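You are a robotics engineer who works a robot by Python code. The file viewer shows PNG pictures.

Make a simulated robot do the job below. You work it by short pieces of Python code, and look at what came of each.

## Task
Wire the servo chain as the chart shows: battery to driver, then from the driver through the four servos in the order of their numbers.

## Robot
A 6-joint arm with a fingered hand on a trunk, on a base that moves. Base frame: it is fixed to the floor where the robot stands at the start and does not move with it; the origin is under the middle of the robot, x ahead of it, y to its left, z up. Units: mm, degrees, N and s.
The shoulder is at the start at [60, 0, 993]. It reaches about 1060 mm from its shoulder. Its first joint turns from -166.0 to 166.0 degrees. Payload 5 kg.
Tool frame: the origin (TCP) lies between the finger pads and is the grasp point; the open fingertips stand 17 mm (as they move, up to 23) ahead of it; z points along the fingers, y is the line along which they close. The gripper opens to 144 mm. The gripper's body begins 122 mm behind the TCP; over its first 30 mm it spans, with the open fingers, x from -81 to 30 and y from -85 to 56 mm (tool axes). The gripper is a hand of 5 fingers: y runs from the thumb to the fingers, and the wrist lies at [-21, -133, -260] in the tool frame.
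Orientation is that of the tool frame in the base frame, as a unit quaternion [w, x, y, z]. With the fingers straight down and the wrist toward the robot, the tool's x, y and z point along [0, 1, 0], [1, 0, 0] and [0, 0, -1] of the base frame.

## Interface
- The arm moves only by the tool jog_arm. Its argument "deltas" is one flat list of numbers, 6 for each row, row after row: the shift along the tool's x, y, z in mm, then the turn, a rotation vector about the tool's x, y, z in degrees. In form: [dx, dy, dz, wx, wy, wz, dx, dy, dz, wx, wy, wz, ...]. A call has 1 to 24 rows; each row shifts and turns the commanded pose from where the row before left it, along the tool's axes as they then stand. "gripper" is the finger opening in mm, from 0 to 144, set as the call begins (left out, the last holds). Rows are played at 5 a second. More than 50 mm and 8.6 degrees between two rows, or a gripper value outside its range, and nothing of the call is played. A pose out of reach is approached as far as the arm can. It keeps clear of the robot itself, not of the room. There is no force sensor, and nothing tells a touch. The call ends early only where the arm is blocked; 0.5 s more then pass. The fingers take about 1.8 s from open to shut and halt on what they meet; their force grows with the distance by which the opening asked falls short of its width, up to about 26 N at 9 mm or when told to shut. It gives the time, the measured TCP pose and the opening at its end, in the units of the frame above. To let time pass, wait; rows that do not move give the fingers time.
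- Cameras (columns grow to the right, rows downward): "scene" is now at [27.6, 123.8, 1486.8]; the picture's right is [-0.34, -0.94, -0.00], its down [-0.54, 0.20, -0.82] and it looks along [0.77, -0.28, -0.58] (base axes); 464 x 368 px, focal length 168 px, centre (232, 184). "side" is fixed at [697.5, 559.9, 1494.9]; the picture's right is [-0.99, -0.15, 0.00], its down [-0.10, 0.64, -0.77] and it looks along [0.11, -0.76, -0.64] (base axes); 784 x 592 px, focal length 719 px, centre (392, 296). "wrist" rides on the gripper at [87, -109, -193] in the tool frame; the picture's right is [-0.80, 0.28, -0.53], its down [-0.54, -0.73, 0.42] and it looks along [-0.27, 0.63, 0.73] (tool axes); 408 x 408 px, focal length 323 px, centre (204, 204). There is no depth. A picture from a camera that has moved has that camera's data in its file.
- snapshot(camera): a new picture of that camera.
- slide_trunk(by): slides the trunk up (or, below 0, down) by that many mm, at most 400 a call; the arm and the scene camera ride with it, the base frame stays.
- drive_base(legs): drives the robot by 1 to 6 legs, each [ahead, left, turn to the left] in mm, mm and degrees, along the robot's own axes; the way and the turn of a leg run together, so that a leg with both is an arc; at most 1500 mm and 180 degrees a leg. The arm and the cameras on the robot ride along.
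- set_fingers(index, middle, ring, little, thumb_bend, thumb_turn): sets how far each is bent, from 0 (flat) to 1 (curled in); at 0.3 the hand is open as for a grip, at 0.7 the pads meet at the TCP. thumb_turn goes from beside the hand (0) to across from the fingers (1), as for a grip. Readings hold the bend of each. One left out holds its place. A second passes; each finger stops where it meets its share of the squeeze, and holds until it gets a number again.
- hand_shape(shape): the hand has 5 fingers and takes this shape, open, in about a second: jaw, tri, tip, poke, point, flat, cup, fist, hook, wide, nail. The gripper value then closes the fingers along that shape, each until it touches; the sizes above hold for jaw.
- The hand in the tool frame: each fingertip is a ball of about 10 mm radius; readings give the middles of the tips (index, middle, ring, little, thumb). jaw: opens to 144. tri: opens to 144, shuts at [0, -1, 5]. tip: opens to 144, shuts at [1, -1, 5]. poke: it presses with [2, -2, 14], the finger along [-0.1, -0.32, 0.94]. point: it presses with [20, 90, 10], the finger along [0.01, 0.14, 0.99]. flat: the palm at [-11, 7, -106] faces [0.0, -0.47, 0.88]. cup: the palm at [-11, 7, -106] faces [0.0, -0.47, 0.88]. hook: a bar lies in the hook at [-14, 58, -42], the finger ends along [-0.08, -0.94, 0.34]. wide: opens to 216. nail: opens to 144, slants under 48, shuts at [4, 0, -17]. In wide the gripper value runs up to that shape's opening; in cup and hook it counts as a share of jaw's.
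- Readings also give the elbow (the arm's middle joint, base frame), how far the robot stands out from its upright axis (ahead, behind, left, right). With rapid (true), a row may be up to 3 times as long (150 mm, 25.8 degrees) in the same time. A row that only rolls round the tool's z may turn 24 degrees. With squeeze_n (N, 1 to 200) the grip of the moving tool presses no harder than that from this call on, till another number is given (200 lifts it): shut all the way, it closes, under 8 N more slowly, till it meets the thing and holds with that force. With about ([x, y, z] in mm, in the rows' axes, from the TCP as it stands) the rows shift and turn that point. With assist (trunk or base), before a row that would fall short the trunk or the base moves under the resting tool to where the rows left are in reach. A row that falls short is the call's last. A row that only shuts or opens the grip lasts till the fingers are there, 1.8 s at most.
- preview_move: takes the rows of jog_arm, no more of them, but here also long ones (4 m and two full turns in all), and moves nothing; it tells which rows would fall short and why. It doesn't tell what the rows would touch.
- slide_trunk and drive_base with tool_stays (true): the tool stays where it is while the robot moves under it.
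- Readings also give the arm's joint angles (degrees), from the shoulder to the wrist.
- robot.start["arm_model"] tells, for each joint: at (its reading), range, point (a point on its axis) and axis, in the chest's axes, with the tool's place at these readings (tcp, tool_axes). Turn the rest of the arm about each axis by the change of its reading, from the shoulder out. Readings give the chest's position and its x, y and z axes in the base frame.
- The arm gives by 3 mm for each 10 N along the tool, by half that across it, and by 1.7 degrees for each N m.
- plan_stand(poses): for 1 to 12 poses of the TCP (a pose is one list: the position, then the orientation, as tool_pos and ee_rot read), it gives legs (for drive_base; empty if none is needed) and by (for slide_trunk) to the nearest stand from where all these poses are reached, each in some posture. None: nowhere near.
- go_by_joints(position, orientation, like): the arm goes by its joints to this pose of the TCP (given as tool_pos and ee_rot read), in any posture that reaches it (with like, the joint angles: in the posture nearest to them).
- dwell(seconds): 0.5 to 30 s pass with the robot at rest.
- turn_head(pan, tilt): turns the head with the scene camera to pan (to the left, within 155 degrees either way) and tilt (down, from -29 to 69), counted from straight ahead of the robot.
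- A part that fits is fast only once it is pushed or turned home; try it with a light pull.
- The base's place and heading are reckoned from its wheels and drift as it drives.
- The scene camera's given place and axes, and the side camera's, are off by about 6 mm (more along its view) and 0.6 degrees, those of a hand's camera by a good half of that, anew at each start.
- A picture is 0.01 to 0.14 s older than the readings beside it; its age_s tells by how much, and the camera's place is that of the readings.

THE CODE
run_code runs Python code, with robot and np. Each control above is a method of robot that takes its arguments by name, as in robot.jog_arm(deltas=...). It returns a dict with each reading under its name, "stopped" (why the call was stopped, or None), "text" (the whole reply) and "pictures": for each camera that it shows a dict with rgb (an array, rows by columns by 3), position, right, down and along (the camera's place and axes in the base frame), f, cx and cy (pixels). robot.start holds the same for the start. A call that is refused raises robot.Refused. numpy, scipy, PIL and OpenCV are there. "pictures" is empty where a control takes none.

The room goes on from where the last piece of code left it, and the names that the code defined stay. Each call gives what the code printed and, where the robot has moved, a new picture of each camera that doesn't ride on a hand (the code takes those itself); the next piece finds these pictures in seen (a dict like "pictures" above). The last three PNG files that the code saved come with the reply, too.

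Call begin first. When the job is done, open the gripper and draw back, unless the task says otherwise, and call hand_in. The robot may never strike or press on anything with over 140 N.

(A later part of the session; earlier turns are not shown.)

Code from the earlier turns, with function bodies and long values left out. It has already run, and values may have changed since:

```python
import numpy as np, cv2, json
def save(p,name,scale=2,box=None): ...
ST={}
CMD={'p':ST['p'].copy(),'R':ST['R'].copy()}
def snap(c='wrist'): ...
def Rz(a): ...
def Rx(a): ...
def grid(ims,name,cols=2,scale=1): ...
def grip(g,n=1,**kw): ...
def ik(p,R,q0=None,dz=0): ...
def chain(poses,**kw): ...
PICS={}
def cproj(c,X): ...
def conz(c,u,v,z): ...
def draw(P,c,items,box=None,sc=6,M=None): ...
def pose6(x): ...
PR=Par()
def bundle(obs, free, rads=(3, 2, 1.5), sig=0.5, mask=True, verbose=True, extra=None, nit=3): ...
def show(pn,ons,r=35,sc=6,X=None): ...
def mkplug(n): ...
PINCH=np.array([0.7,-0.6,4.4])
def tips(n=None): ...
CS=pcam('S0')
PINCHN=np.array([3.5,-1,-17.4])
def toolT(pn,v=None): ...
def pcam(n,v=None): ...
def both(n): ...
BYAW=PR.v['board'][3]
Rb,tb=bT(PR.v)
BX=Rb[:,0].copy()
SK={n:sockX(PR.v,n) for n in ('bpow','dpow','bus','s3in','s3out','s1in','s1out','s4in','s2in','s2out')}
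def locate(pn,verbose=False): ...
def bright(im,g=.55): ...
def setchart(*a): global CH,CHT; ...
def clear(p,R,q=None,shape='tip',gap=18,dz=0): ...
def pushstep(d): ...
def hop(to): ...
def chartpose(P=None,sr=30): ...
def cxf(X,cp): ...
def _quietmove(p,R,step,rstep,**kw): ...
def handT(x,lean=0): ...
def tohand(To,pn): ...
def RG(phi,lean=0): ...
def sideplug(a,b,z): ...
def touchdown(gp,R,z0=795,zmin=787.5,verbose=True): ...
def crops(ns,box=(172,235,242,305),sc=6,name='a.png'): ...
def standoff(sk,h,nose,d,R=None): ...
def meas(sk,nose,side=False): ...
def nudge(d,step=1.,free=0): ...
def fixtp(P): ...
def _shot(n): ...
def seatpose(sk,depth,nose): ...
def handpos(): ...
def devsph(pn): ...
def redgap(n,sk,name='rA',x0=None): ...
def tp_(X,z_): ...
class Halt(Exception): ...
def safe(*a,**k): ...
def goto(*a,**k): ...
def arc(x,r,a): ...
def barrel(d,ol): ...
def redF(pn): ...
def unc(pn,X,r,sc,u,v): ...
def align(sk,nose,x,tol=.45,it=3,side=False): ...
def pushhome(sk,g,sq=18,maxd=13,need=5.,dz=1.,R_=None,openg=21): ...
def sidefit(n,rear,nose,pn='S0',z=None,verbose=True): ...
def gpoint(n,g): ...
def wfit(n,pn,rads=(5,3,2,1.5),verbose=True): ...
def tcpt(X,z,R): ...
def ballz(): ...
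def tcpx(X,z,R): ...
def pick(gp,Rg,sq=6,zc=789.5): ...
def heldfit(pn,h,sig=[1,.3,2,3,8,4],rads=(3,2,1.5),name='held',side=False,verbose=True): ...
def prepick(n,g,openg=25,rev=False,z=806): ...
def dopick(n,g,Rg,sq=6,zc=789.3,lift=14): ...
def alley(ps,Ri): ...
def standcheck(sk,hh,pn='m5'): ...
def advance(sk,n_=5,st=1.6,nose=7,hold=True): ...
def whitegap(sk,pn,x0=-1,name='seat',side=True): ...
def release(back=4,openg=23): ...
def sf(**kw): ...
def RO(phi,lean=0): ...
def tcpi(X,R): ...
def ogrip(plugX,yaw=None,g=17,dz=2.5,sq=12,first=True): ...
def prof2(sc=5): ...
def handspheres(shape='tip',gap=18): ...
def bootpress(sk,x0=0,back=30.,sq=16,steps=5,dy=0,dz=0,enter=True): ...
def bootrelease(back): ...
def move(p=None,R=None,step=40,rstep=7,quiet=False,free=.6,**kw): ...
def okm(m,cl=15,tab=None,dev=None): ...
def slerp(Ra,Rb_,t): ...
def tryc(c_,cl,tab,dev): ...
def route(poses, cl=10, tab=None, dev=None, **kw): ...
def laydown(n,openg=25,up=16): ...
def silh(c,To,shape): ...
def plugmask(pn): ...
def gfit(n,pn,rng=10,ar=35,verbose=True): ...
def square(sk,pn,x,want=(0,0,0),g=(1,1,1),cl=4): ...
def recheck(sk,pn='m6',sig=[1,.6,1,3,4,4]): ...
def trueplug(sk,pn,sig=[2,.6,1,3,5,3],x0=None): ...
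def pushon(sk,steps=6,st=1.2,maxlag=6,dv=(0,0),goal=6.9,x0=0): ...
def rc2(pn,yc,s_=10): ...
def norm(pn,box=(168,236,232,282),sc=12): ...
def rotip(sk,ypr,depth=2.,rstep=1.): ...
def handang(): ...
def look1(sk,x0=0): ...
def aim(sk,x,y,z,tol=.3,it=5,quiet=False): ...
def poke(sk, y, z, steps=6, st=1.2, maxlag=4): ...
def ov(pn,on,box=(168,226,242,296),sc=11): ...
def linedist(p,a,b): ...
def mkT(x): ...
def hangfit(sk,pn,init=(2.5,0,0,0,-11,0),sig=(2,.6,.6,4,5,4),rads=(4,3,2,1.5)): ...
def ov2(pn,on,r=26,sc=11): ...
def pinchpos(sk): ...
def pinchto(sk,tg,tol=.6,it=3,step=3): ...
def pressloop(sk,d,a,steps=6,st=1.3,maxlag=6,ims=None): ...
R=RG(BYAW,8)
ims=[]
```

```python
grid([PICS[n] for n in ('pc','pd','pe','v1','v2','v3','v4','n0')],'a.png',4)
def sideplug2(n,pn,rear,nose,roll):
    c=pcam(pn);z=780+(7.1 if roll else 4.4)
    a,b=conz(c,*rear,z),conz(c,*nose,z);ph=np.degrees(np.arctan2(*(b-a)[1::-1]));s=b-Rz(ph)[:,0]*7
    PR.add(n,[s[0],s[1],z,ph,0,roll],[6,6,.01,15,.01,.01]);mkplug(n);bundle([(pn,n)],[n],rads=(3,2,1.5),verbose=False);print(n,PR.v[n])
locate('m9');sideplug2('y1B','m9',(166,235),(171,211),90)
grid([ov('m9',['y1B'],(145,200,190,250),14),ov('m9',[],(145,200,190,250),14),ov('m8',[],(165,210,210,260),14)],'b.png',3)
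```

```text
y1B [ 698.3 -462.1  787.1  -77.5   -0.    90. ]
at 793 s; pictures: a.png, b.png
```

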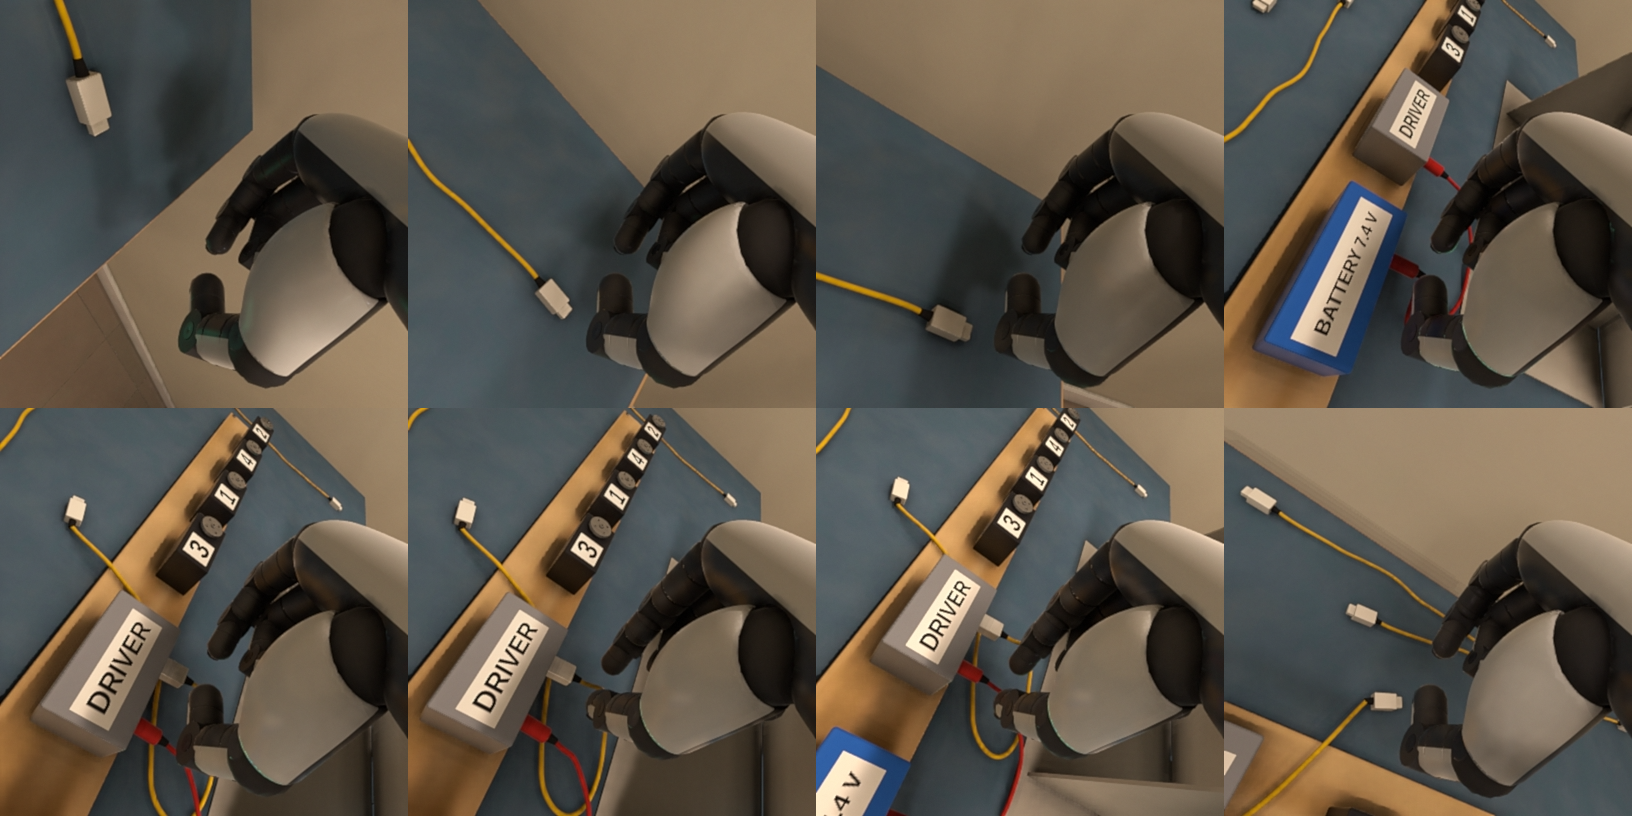

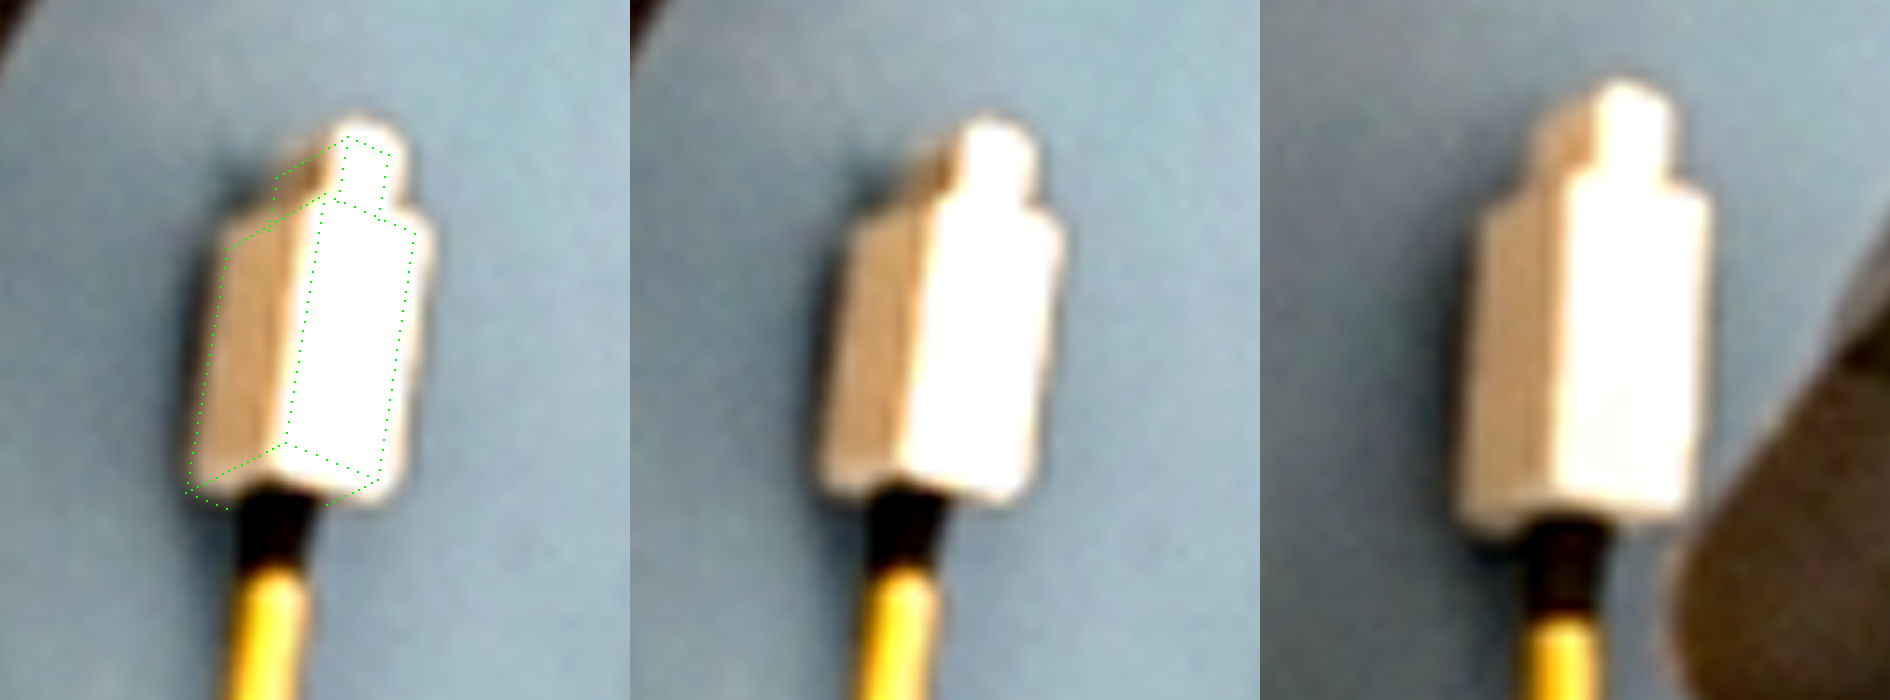

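```python
print(np.round([CHT.data.min(0),CHT.data.max(0)]));b=CHT.data[CHT.data[:,2]<786];print('base',[np.round(b[np.argmax(b@v)]).tolist() for v in ([1,-1,0],[1,1,0],[-1,-1,0])])
t_=CHT.data[CHT.data[:,2]>CHT.data[:,2].max()-4];print('top',np.round(t_[t_[:,1].argmin()]),np.round(t_[t_[:,1].argmax()]))
ctr_=gpoint('y1B',11);print(ctr_,Rb.T@(ctr_-tb))
for ph,ln in ((-3,6),(5,8),(12,8),(12,12),(-3,12)):
    R=RG(ph,ln);o=[]
    for x in (718,700,680,665):
        p=tcpx([x,-449],793,R);q,e=ik(p,R);c=clear(p,R,q,'tip',0);o.append((x,c['chart'],c['dev']))
    print(ph,ln,o)
q=np.array(ST['r']['joint angles'])
for ph in (-20,-40,-60,-77,-90):
    R=RG(ph);o=[]
    for x in (685,670,660):
        p=np.array([x,-448,790])-R@PINCHN;q,e=ik(p,R,q);c=clear(p,R,q,'nail',25);o.append((x,c['chart'],c['dev'],round(e)))
    print(ph,o,np.round(q))
```

```text
[[ 459. -443.  782.]
 [ 658.  -21. 1044.]]
base [[644.0, -365.0, 783.0], [658.0, -112.0, 783.0], [459.0, -440.0, 782.0]]
top [ 612. -443. 1044.] [ 634.  -24. 1044.]
[ 696.  -451.4  787.1] [-47.9 147.5 -52.4]
-3 6 [(718, 43, 5), (700, 29, 19), (680, 15, 37), (665, 5, 51)]
5 8 [(718, 35, -4), (700, 22, 12), (680, 9, 32), (665, -4, 46)]
12 8 [(718, 23, -7), (700, 11, 5), (680, -5, 25), (665, -19, 39)]
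12 12 [(718, 36, -8), (700, 22, 1), (680, 9, 21), (665, -3, 35)]
-3 12 [(718, 62, -1), (700, 50, 12), (680, 34, 29), (665, 23, 43)]
-20 [(685, 14, 21, 0), (670, 1, 36, 0), (660, -7, 46, 0)] [  5.  45.   0. 113. -68.  54. 136.]
-40 [(685, 29, 2, 0), (670, 20, 17, 0), (660, 12, 27, 0)] [  7.  48.   0. 105. -55.  65. 135.]
-60 [(685, 24, -13, 0), (670, 19, 2, 0), (660, 13, 12, 0)] [  9.  52.   0.  96. -46.  75. 137.]
-77 [(685, 11, -19, 0), (670, 9, -6, 0), (660, 7, 4, 0)] [ 12.  55.   0.  90. -40.  83. 141.]
-90 [(685, 13, -18, 0), (670, 2, -8, 0), (660, -1, 1, 0)] [ 15.  57.   0.  87. -35.  87. 145.]
at 793 s; pictures: none, as the robot has not moved
```

```python
grip(0,n=3,squeeze_n=3);print(tips().tolist())
R=RG(-3,7);g0=gpoint('y1B',25);P0=np.array([g0[0]+20,g0[1]])
print(chain([(tcpx(P0,850,R),R),(tcpx(P0,805,R),R),(tcpx(P0,793,R),R)]))
safe([(tcpx(P0,850,R),R),(tcpx(P0,812,R),R)],cl=4,step=10,rstep=2)
both('m9');locate('m9',True);wfit('y1B','m9',(3,2,1.5));Rt,t=toolT('m9');print(t+Rt@PINCH,gpoint('y1B',25))
grid([bright(show('m9',['y1B'],50,6),.7),bright(show('Sm9',['y1B'],40,7),.7)],'a.png',2)
```

```text
[[2.1, 9.1, 5.9], [-0.3, -9.0, 4.1]]
[({'chart': 28, 'dev': 22, 'table': 59, 'wall': 185, 'rwall': 383, 'jump': 2, 'err': np.float64(0.0), 'j6': 62}, array([  3.8,  37.9,   0. , 107.6, -65.8,  61.8, 107. ])), ({'chart': 48, 'dev': 12, 'table': 14, 'wall': 185, 'rwall': 384, 'jump': 3, 'err': np.float64(0.0), 'j6': 59}, array([  3.8,  43.6,   0. , 106.1, -67.4,  58.5, 112.3])), ({'chart': 42, 'dev': 8, 'table': 2, 'wall': 185, 'rwall': 384, 'jump': 2, 'err': np.float64(0.0), 'j6': 58}, array([  3.8,  45.2,   0. , 105.6, -67.9,  57.8, 113.6]))]
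at [ 714.  -439.   816.6] err [ 1.3 -0.7  0.1] [-0.2 -0.2  0.5] gap 0.0 J [3.7, 42.4, 0.0, 106.8, -67.8, 58.7, 112.0]
m9 dp [-0.66, 0.71, -0.23, 0.11, 0.06, -0.24] [0.14, 0.19, 0.26, 0.08, 0.17, 0.04]
  y1B @ m9 [ 698.3 -462.1  787.1  -77.5   -0.    90. ]
[ 713.2 -436.8  812.7] [ 692.9 -437.7  787.1]
at 798 s; pictures: scene, side, a.png
```

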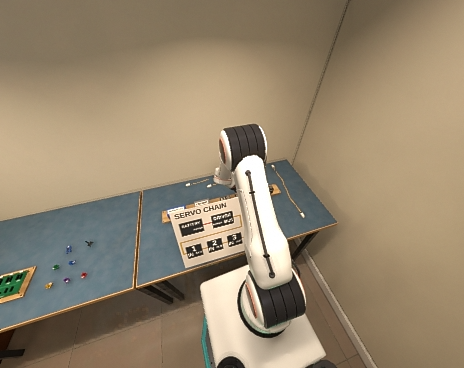

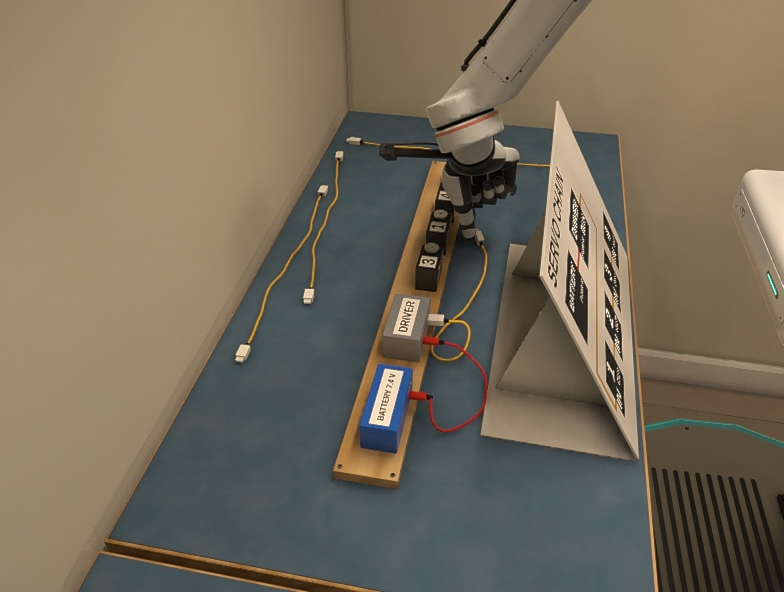

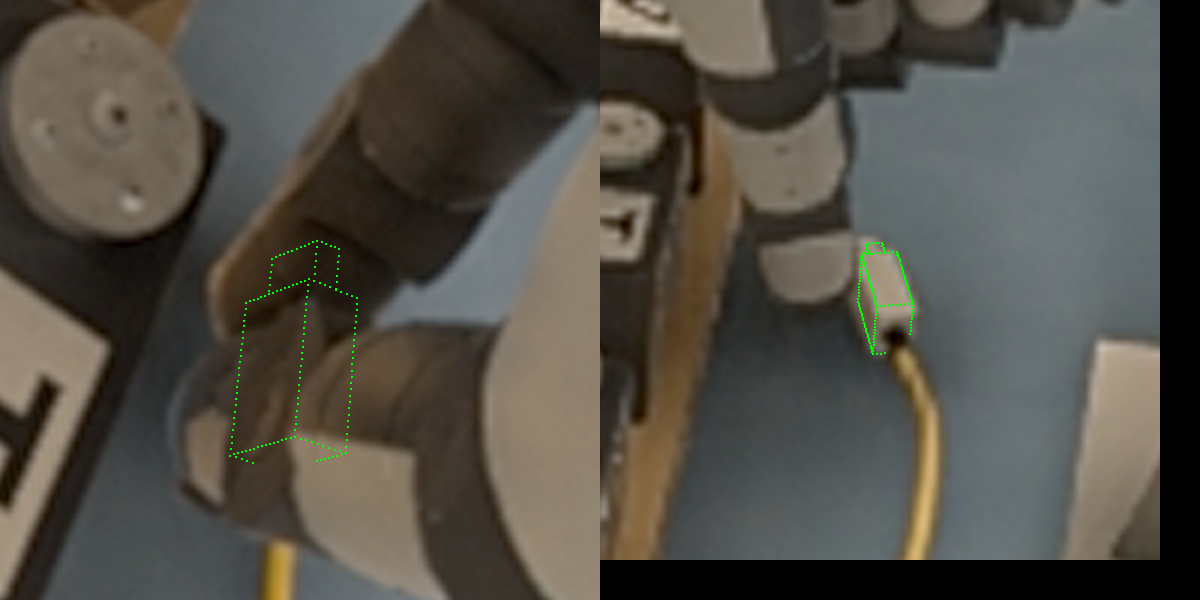

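```python
def sshots(n):
    P=snap('side');PICS[n]=P;return P
def scrop(n,box=(440,205,520,275),sc=6): return bright(draw(PICS[n],CS if False else pcam('Sm9'),[],box,sc),.7)
P0=np.array([714.5,-439.]);move(tcpx(P0,795,R),R,step=4,quiet=True,free=0)
ims=[]
for i,(dx,z) in enumerate(((0,795),(-8,795),(-14,795),(-20,794))):
    move(tcpx(P0+[dx,0],z,R),R,step=2.5,quiet=True,free=0);sshots('Sq');ims.append(scrop('Sq'));print(ballz(),ST['p']-CMD['p'])
grid(ims,'a.png',4)
```

```text
794.2463658351006 [-0.4  1.1 -0.8]
794.4463658351006 [ 0.1 -0.6 -0.6]
795.2463658351006 [-0.4 -0.8  0.2]
794.3463658351005 [-0.4 -0.3  0.3]
at 803 s; pictures: scene, side, a.png
```

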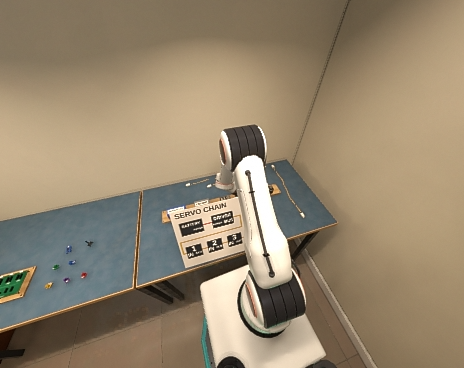

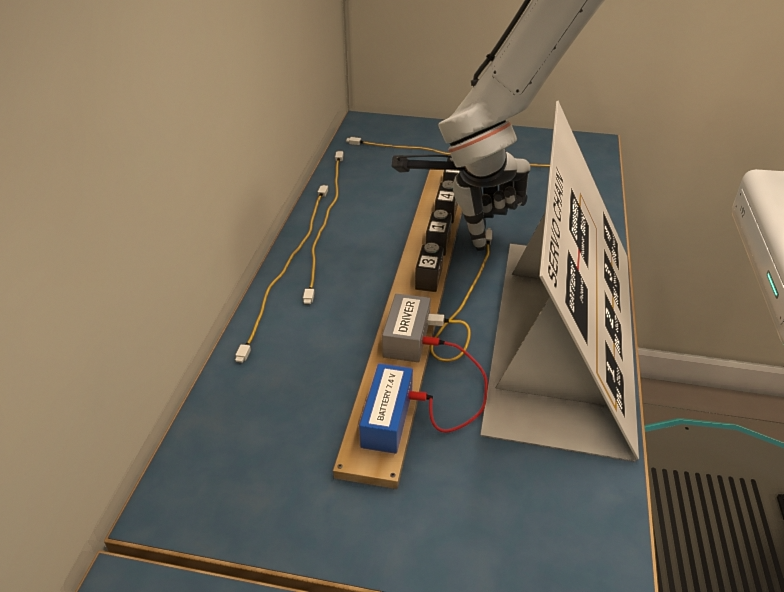

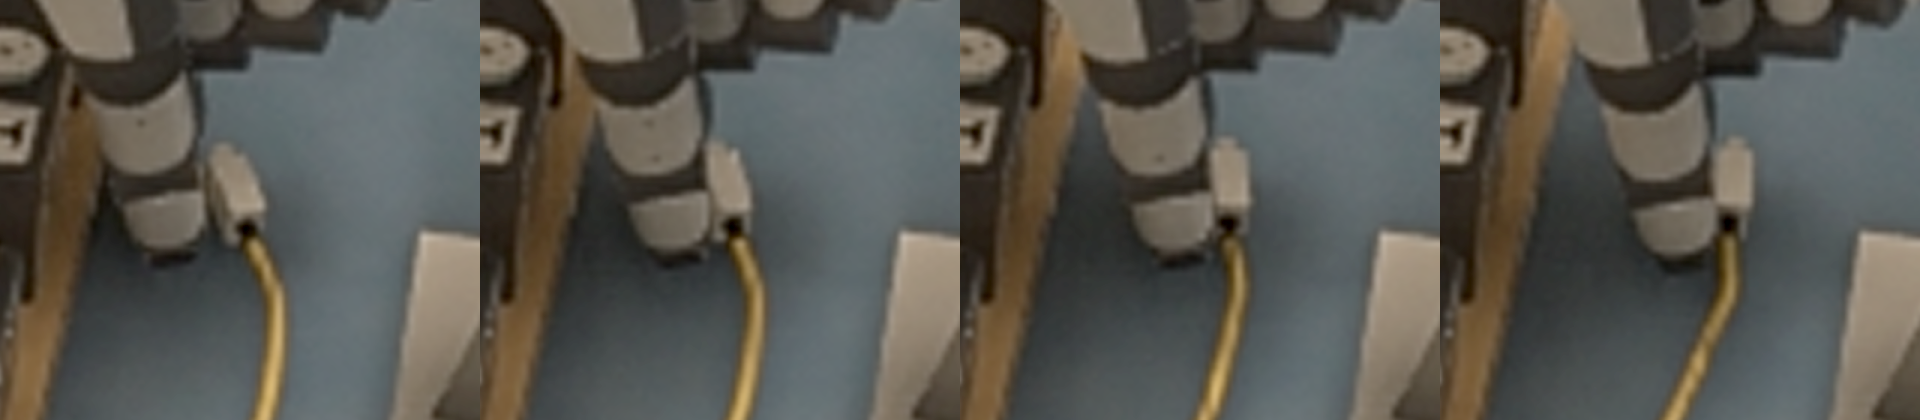

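```python
move(CMD['p']+[5,0,3],step=3,quiet=True);move(CMD['p']+[3,15,55],step=10,quiet=True)
grip(19,n=2,squeeze_n=8)
both('m9');locate('m9');v=PR.v['y1B'];v[:2]=[680,-463];v[3]=-90;PR.m['y1B'][:]=v;bundle([('m9','y1B'),('Sm9','y1B')],['y1B'],rads=(5,3,2,1.5),verbose=False);print(v)
gp=gpoint('y1B',11);q0=np.array(ST['r']['joint angles'])
for ph in (v[3],v[3]+10,v[3]+20):
    for rl in (0,8,16):
        R=RG(ph)@Rx(rl);p=tcpx(gp,791.5,R);q,e=ik(p,R,q0);print(round(ph),rl,np.round(R[:,2],2),clear(p,R,q,'tip',19),np.round(q),round(e))
grid([bright(show('m9',['y1B'],40,7),.7),bright(show('Sm9',['y1B'],40,7),.7)],'a.png',2)
```

```text
[ 681.5 -461.9  787.1  -91.     0.    90. ]
-91 0 [ 0.  0. -1.] {'chart': 20, 'dev': -9, 'table': 1, 'wall': 172, 'rwall': 328} [ 15.  57.   0.  82. -36.  93. 143.] 0
-91 8 [ 0.1 -0.  -1. ] {'chart': 9, 'dev': -1, 'table': -2, 'wall': 210, 'rwall': 327} [ 16.  50.   0.  92. -30.  78. 148.] 0
-91 16 [ 0.3 -0.  -1. ] {'chart': 4, 'dev': 9, 'table': -5, 'wall': 250, 'rwall': 326} [ 17.  45.   0. 101. -24.  64. 151.] 0
-81 0 [ 0.  0. -1.] {'chart': 17, 'dev': -8, 'table': 1, 'wall': 178, 'rwall': 351} [ 13.  55.   0.  85. -40.  90. 139.] 0
-81 8 [ 0.1  0.  -1. ] {'chart': 14, 'dev': 0, 'table': -2, 'wall': 216, 'rwall': 344} [ 14.  49.   0.  94. -34.  76. 143.] 0
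-81 16 [ 0.3  0.  -1. ] {'chart': 15, 'dev': 10, 'table': -5, 'wall': 255, 'rwall': 338} [ 16.  44.   0. 102. -28.  62. 146.] 0
-71 0 [ 0.  0. -1.] {'chart': 21, 'dev': -5, 'table': 1, 'wall': 188, 'rwall': 375} [ 11.  54.   0.  88. -43.  86. 136.] 0
-71 8 [ 0.1  0.1 -1. ] {'chart': 23, 'dev': 2, 'table': -2, 'wall': 216, 'rwall': 364} [ 13.  48.   0.  96. -37.  73. 139.] 0
-71 16 [ 0.3  0.1 -1. ] {'chart': 26, 'dev': 11, 'table': -5, 'wall': 245, 'rwall': 351} [ 15.  43.   0. 104. -31.  60. 141.] 0
at 807 s; pictures: scene, side, a.png
```

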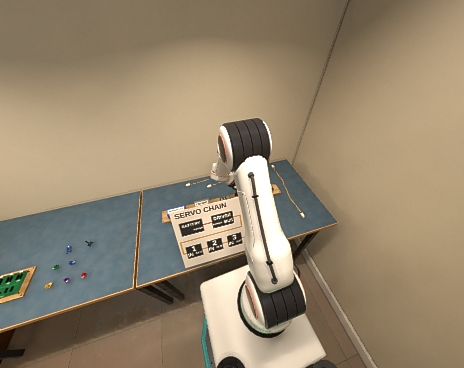

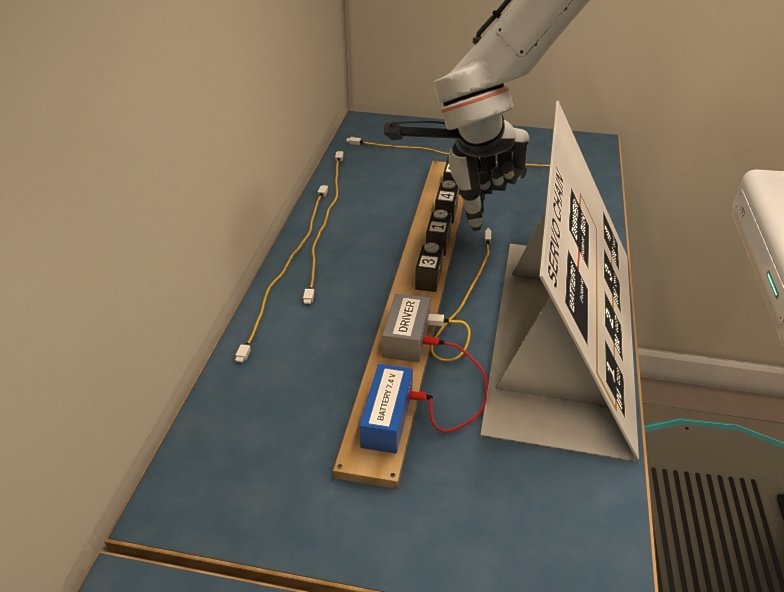

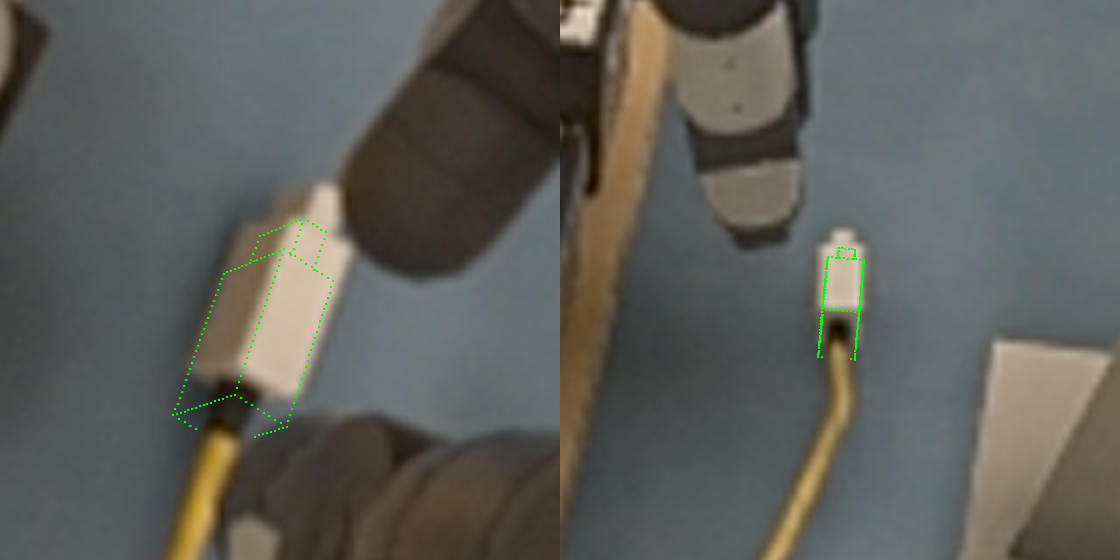

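```python
v=PR.v['y1B'];v[:2]=[681,-469];PR.m['y1B'][:]=v;bundle([('m9','y1B'),('Sm9','y1B')],['y1B'],rads=(3,2,1.5),verbose=False);print(v)
gp=gpoint('y1B',11)
R=RG(-82)@Rx(6)
path=[(tcpx([700,-450],880,RG(-40,5)),RG(-40,5)),(tcpx(gp+[3,0,0],880,R),R),(tcpx(gp,825,R),R)]
for m,q in chain(path): print(m,np.round(q))
safe(path,cl=8,step=12,rstep=5)
both('m9');locate('m9',True)
grid([bright(show('m9',['y1B'],70,4),.7),bright(show('Sm9',['y1B'],130,4),.7)],'a.png',2)
```

```text
[ 681.  -467.8  787.1  -92.7    0.    90. ]
{'chart': 21, 'dev': 33, 'table': 66, 'wall': 155, 'rwall': 378, 'jump': 3, 'err': np.float64(0.0), 'j6': 65} [  8.  41.   0.  95. -54.  85. 113.]
{'chart': 13, 'dev': 39, 'table': 87, 'wall': 159, 'rwall': 338, 'jump': 3, 'err': np.float64(0.0), 'j6': 86} [ 15.  42.   0.  93. -38.  90. 137.]
{'chart': 21, 'dev': 12, 'table': 32, 'wall': 203, 'rwall': 338, 'jump': 2, 'err': np.float64(0.0), 'j6': 83} [ 15.  47.   0.  92. -36.  83. 140.]
at [ 681.5 -456.3  828.8] err [ 1.1 -0.  -0.5] [ 0.1  0.1 -0.1] gap 19.4 J [14.8, 47.0, 0.0, 92.1, -36.0, 83.2, 140.1]
m9 dp [0.73, -1.14, 0.06, -0.03, 0.04, -0.03] [0.12, 0.21, 0.42, 0.2, 0.19, 0.14]
at 813 s; pictures: scene, side
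```

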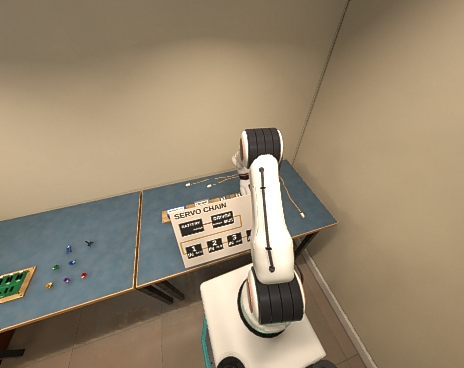

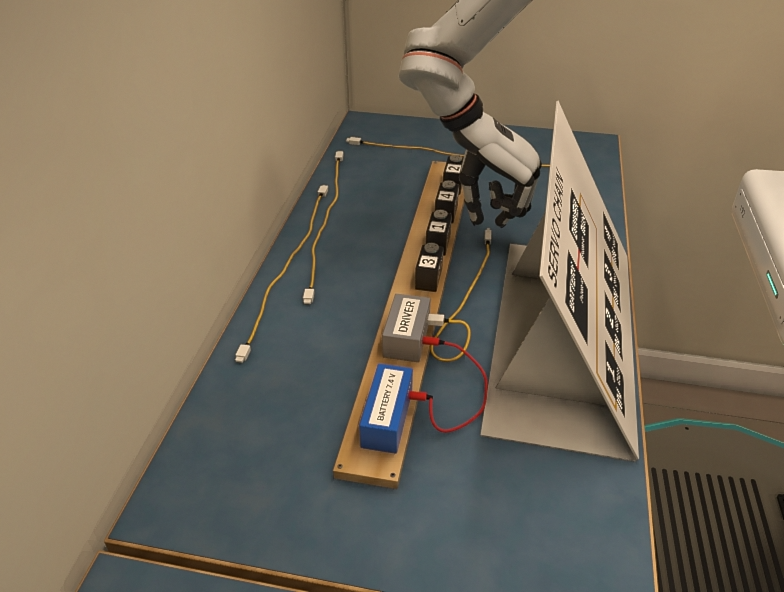

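```python
PR.m['y1B'][:]=PR.v['y1B'];bundle([('m9','y1B'),('Sm9','y1B')],['y1B'],rads=(3,2,1.5),verbose=False);print(PR.v['y1B'])
i0=bright(show('m9',['y1B'],60,5),.7);i1=bright(draw(PICS['Sm9'],pcam('Sm9'),[],(430,140,560,270),5),.7);print(i0.shape,i1.shape)
grid([i0,i1],'d.png',2)
```

```text
[ 681.  -466.8  787.1  -93.1   -0.    90. ]
(600, 600, 3) (650, 650, 3)
at 813 s; pictures: d.png
```

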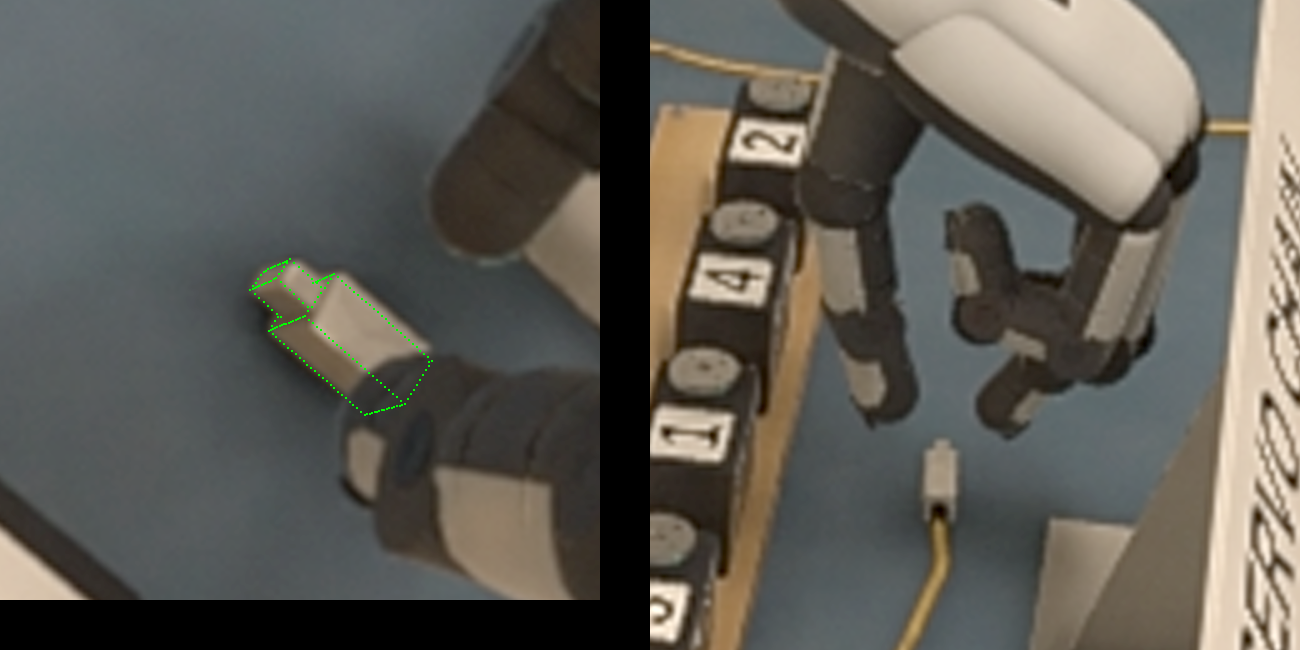

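```python
gp=gpoint('y1B',11.5)+np.array([-.5,0,0]);R=RG(-89)@Rx(1.5)
print(chain([(tcpx(gp,791,R),R)]))
move(tcpx(gp,803,R),R,step=6,rstep=2,quiet=True);move(tcpx(gp,801,R),R,quiet=True,free=.4)
move(tcpx(gp,791,R),R,step=2.5,quiet=True,free=0);print(ballz())
grip(0,n=1,squeeze_n=6);grip(0,n=4);print(ballz(),ST['r']['finger_gap'],tips().tolist())
sshots('Sq');i0=scrop('Sq')
move(CMD['p']+[0,0,15],step=4,quiet=True,free=0);both('g1');print(ST['r']['finger_gap'])
grid([i0,scrop('Sg1'),bright(draw(PICS['g1'],pcam('g1'),[],(130,210,230,310),5),.7)],'a.png',3)
```

```text
[({'chart': 20, 'dev': -7, 'table': 0, 'wall': 180, 'rwall': 328, 'jump': 4, 'err': np.float64(0.0), 'j6': 86}, array([ 15.1,  55.2,   0. ,  84.2, -36. ,  89.5, 142.7]))]
793.6249008609196
795.220861386812 2.9 [[1.2, 13.6, 6.2], [-0.4, -11.7, 3.9]]
3.1
at 820 s; pictures: scene, side, a.png
```

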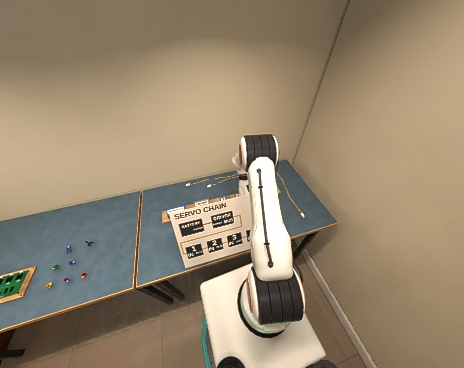

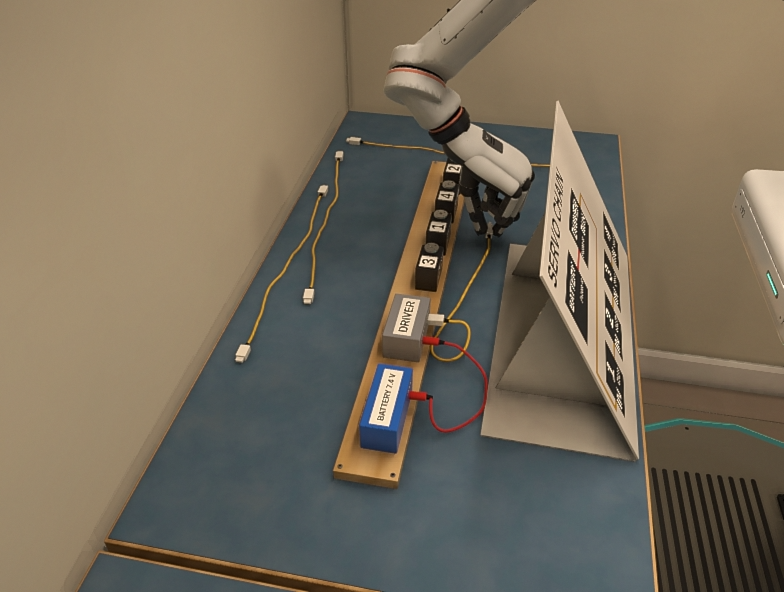

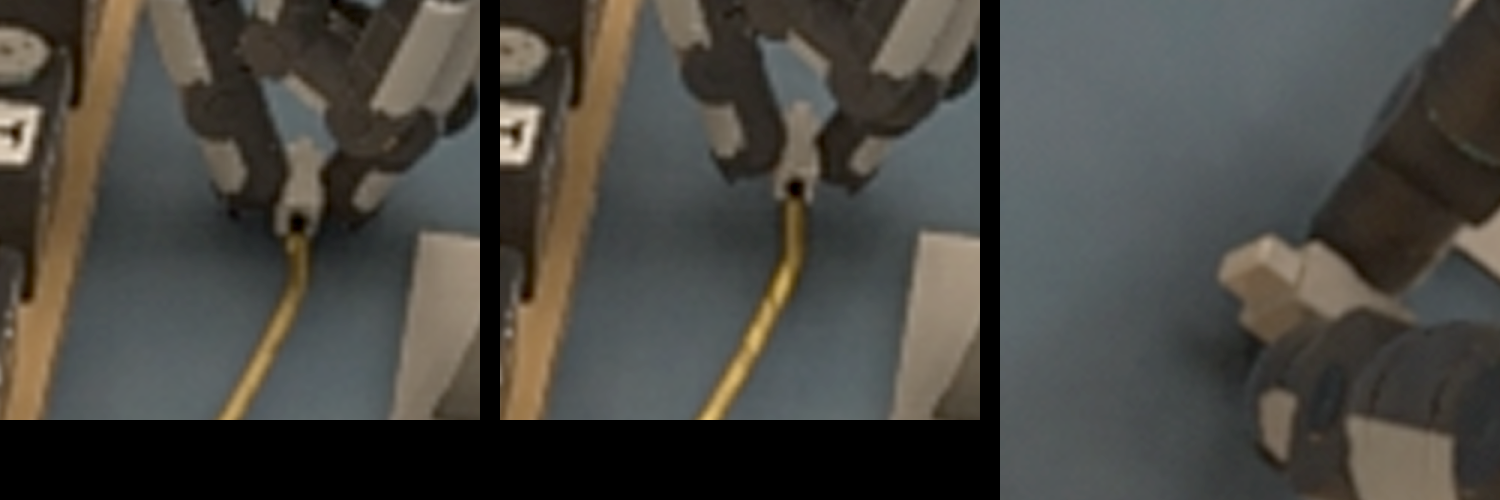

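```python
q0=np.array(ST['r']['joint angles'])
for y in (-460,-480,-500):
  for x in (655,665):
    o=[]
    for ph in (-75,-88):
        R=RG(ph);p=np.array([x,y,790])-R@PINCHN;q,e=ik(p,R,q0);c=clear(p,R,q,'nail',25);o.append((ph,c['chart'],c['dev']))
    for rl in (25,35):
        R=RG(-89)@Rx(rl);p=tcpx([x+5,y],800,R);q,e=ik(p,R,q0);c=clear(p,R,q,'tip',14);o.append(('roll',rl,c['chart'],c['table'],round(e)))
    print(x,y,o)
```

```text
655 -460 [(-75, 20, 9), (-88, 13, 6), ('roll', 25, 6, 2, 0), ('roll', 35, -36, -1, 0)]
665 -460 [(-75, 21, -1), (-88, 13, -4), ('roll', 25, 16, 2, 0), ('roll', 35, -27, -1, 0)]
655 -480 [(-75, 40, 8), (-88, 32, 5), ('roll', 25, 9, 2, 0), ('roll', 35, -24, -1, 0)]
665 -480 [(-75, 41, -2), (-88, 33, -5), ('roll', 25, 19, 2, 0), ('roll', 35, -19, -1, 0)]
655 -500 [(-75, 49, 7), (-88, 52, 4), ('roll', 25, 18, 2, 0), ('roll', 35, -4, -1, 0)]
665 -500 [(-75, 58, -3), (-88, 52, -6), ('roll', 25, 27, 2, 0), ('roll', 35, -2, -1, 0)]
at 820 s; pictures: none, as the robot has not moved
```

```python
R=RG(-84)@Rx(4)
safe([(tcpx([668,-492],808,R),R)],cl=6,dev=-2,step=6,rstep=2,free=0)
sshots('Sq');i0=scrop('Sq',(450,190,530,260));print(ST['r']['finger_gap'])
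move(tcpx([668,-492],794.5,R),R,step=3,quiet=True,free=0);print(ballz())
grip(19,n=3);move(CMD['p']+[0,0,32],step=6,quiet=True)
both('m9');locate('m9',True)
grid([i0,scrop('Sm9',(450,190,530,260)),bright(draw(PICS['m9'],pcam('m9'),[],(110,220,210,320),5),.7)],'a.png',3)
```

```text
at [ 667.1 -491.6  811.9] err [ 0.1 -0.2 -0.4] [-0.2  0.1 -0.2] gap 4.5 J [18.3, 50.3, 0.0, 89.7, -38.4, 84.2, 139.6]
4.5
795.5547506278901
m9 dp [0.14, 0.59, -0.48, 0.03, 0.04, -0.06] [0.07, 0.11, 0.34, 0.19, 0.19, 0.05]
at 827 s; pictures: scene, side, a.png
```

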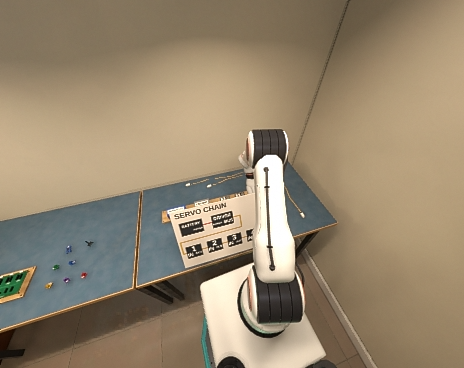

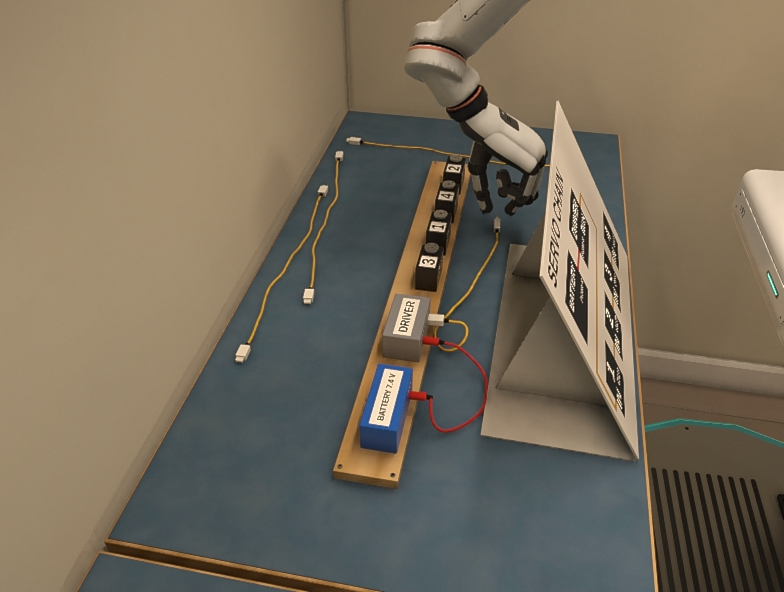

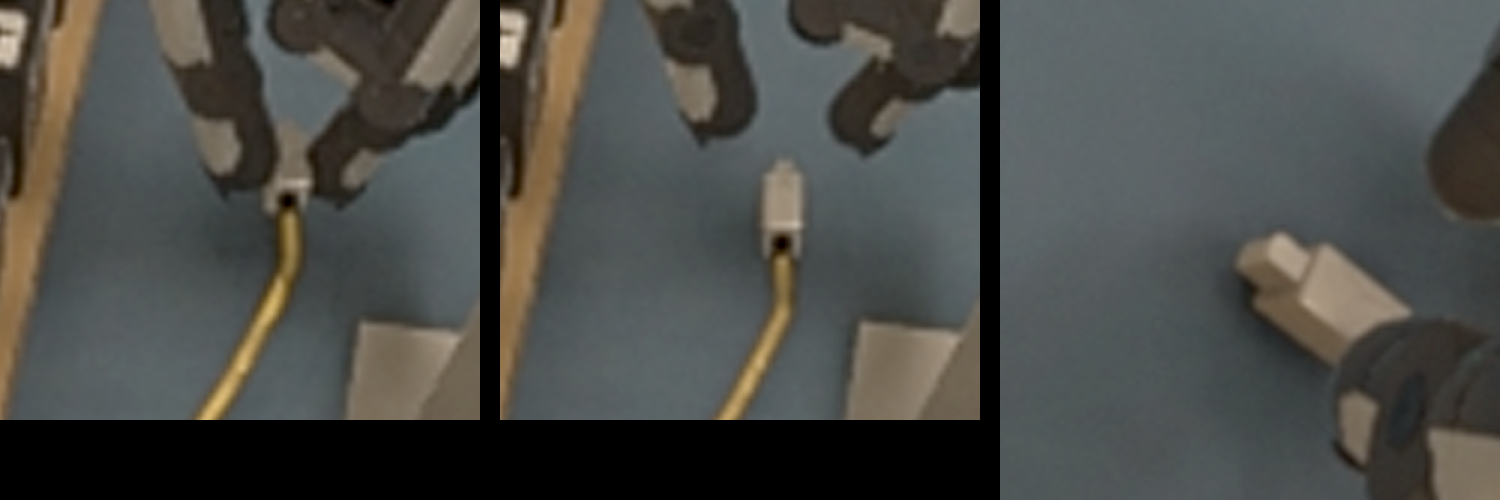

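```python
v=PR.v['y1B'];v[:2]=[668,-504];v[3]=-88;PR.m['y1B'][:]=v;bundle([('m9','y1B'),('Sm9','y1B')],['y1B'],rads=(5,3,2,1.5),verbose=False);print(v)
i0=bright(show('m9',['y1B'],40,5),.7)
gp=gpoint('y1B',11);R=RG(-86)@Rx(0);th=tips()[1]
def thumbto(x,y,z,**k): move(np.array([x,y,z])-R@th,R,quiet=True,**k)
print(chain([(np.array([gp[0]-12,gp[1],803])-R@th,R)]))
thumbto(gp[0],gp[1],812,step=6,rstep=2);thumbto(gp[0],gp[1],809,step=3,free=.4)
ims=[i0]
for dx,z in ((0,804.2),(-5,804),(-10,803),(-14,801)):
    thumbto(gp[0]+dx,gp[1],z,step=1.7,free=0);sshots('Sq');ims.append(scrop('Sq',(465,195,525,255),7));print(np.round(ST['p']+ST['R']@th,1))
thumbto(gp[0]-12,gp[1],835,step=6);sshots('Sq');ims.append(scrop('Sq',(465,195,525,255),7))
grid(ims,'a.png',3)
```

```text
[ 667.2 -503.4  787.1  -92.7   -0.    90. ]
[({'chart': 23, 'dev': 26, 'table': 12, 'wall': 212, 'rwall': 293, 'jump': 1, 'err': np.float64(0.0), 'j6': 87}, array([ 19.2,  50.9,   0. ,  91.3, -39.7,  86.7, 140. ]))]
[ 669.3 -492.6  806.7]
[ 664.2 -494.6  807.9]
[ 661.  -494.8  806.3]
[ 653.5 -493.8  800.5]
at 834 s; pictures: scene, side, a.png
```

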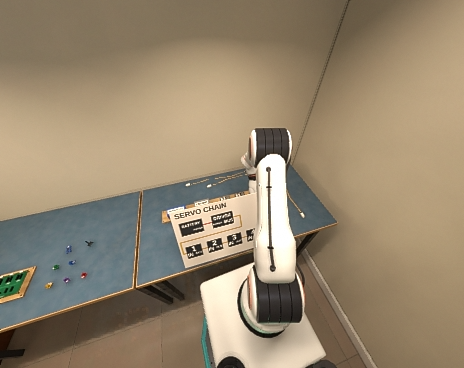

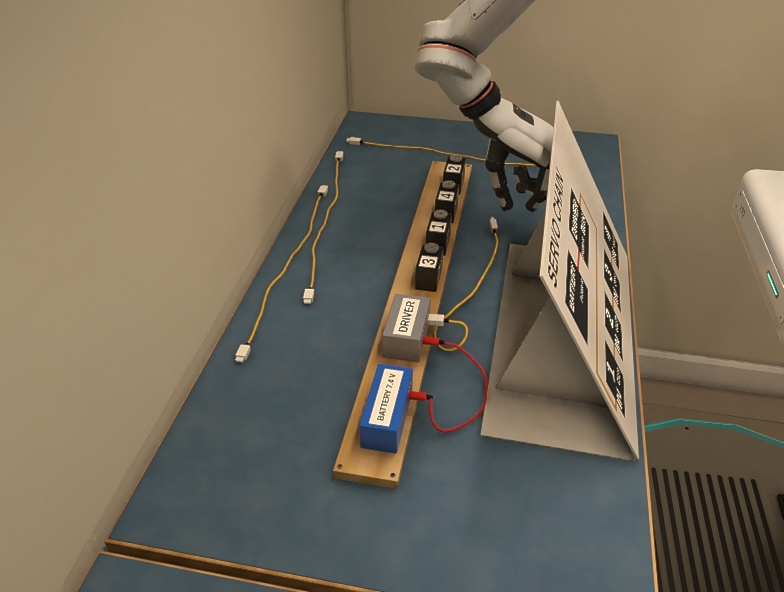

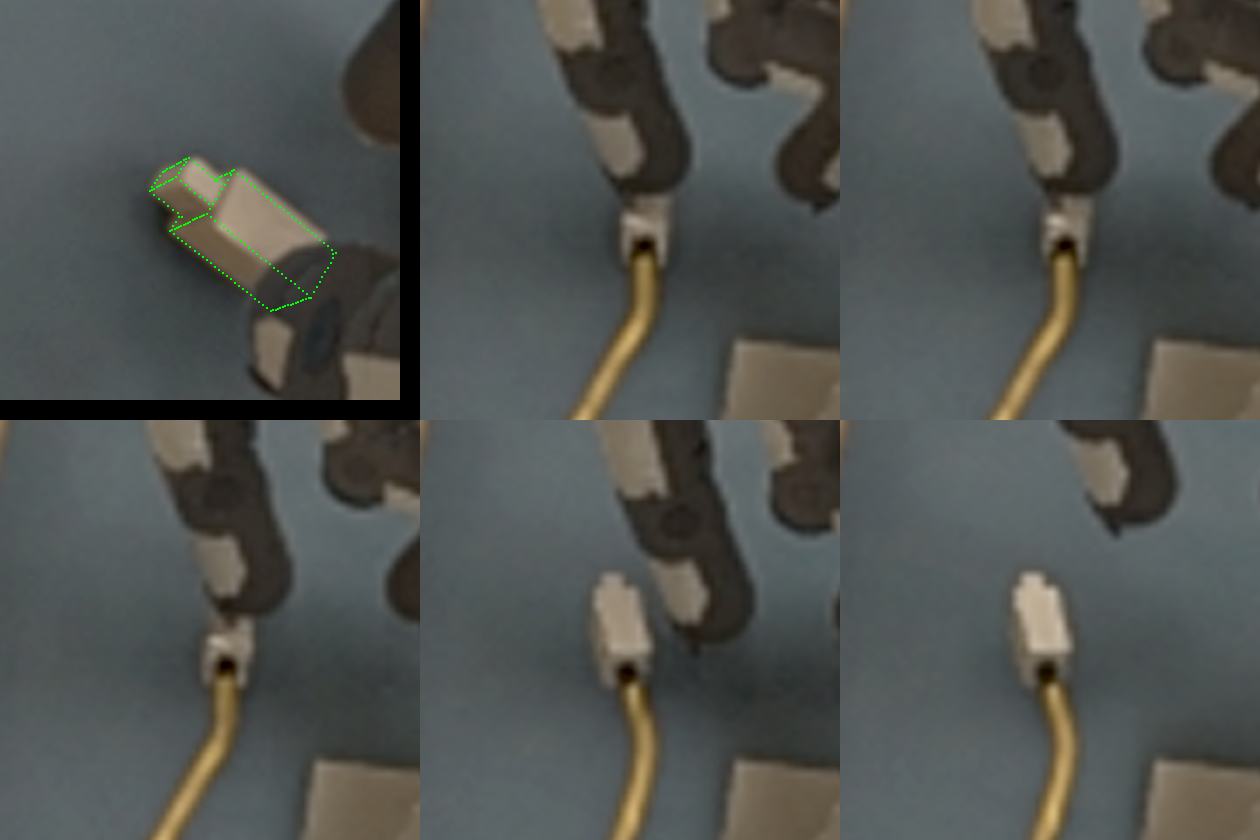

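```python
def edgefit(x,y,ph,pn='m9'):
    both(pn);locate(pn);v=PR.v['y1B'];v[:2]=[x,y];v[3]=ph;PR.m['y1B'][:]=v;bundle([(pn,'y1B'),('S'+pn,'y1B')],['y1B'],rads=(5,3,2,1.5),verbose=False);print(v)
    return [bright(show(pn,['y1B'],40,5),.7),bright(show('S'+pn,['y1B'],40,7),.7)]
thumbto(690,-490,830,step=8)
ims=edgefit(675,-503,-82)
gp=gpoint('y1B',12);R=RG(-84);x0=gp[0]+4.5+10.3
print(chain([(np.array([x0+4,gp[1]+2,795])-R@th,R)]))
thumbto(x0+4,gp[1]+2,805,step=6);thumbto(x0+4,gp[1]+2,794.5,step=3,free=0);thumbto(x0+.5,gp[1]+2,794.5,step=2,free=0)
sshots('Sq');ims.append(scrop('Sq',(465,195,525,255),7));print(np.round(ST['p']+ST['R']@th,1))
for dx,z in ((-5,798.5),(-12,802)):
    thumbto(x0+dx,gp[1]+1,z,step=2,free=0);sshots('Sq');ims.append(scrop('Sq',(465,195,525,255),7));print(np.round(ST['p']+ST['R']@th,1))
grid(ims,'a.png',3)
```

```text
[ 674.9 -501.1  787.1  -82.6   -0.    90. ]
[({'chart': 47, 'dev': -1, 'table': 4, 'wall': 184, 'rwall': 301, 'jump': 2, 'err': np.float64(0.0), 'j6': 91}, array([ 17.3,  55.5,   0. ,  83.5, -41.1,  90.7, 137.5]))]
[ 689.6 -487.7  794.5]
[ 684.  -488.9  798.4]
[ 676.3 -487.6  802. ]
at 841 s; pictures: scene, side, a.png
```

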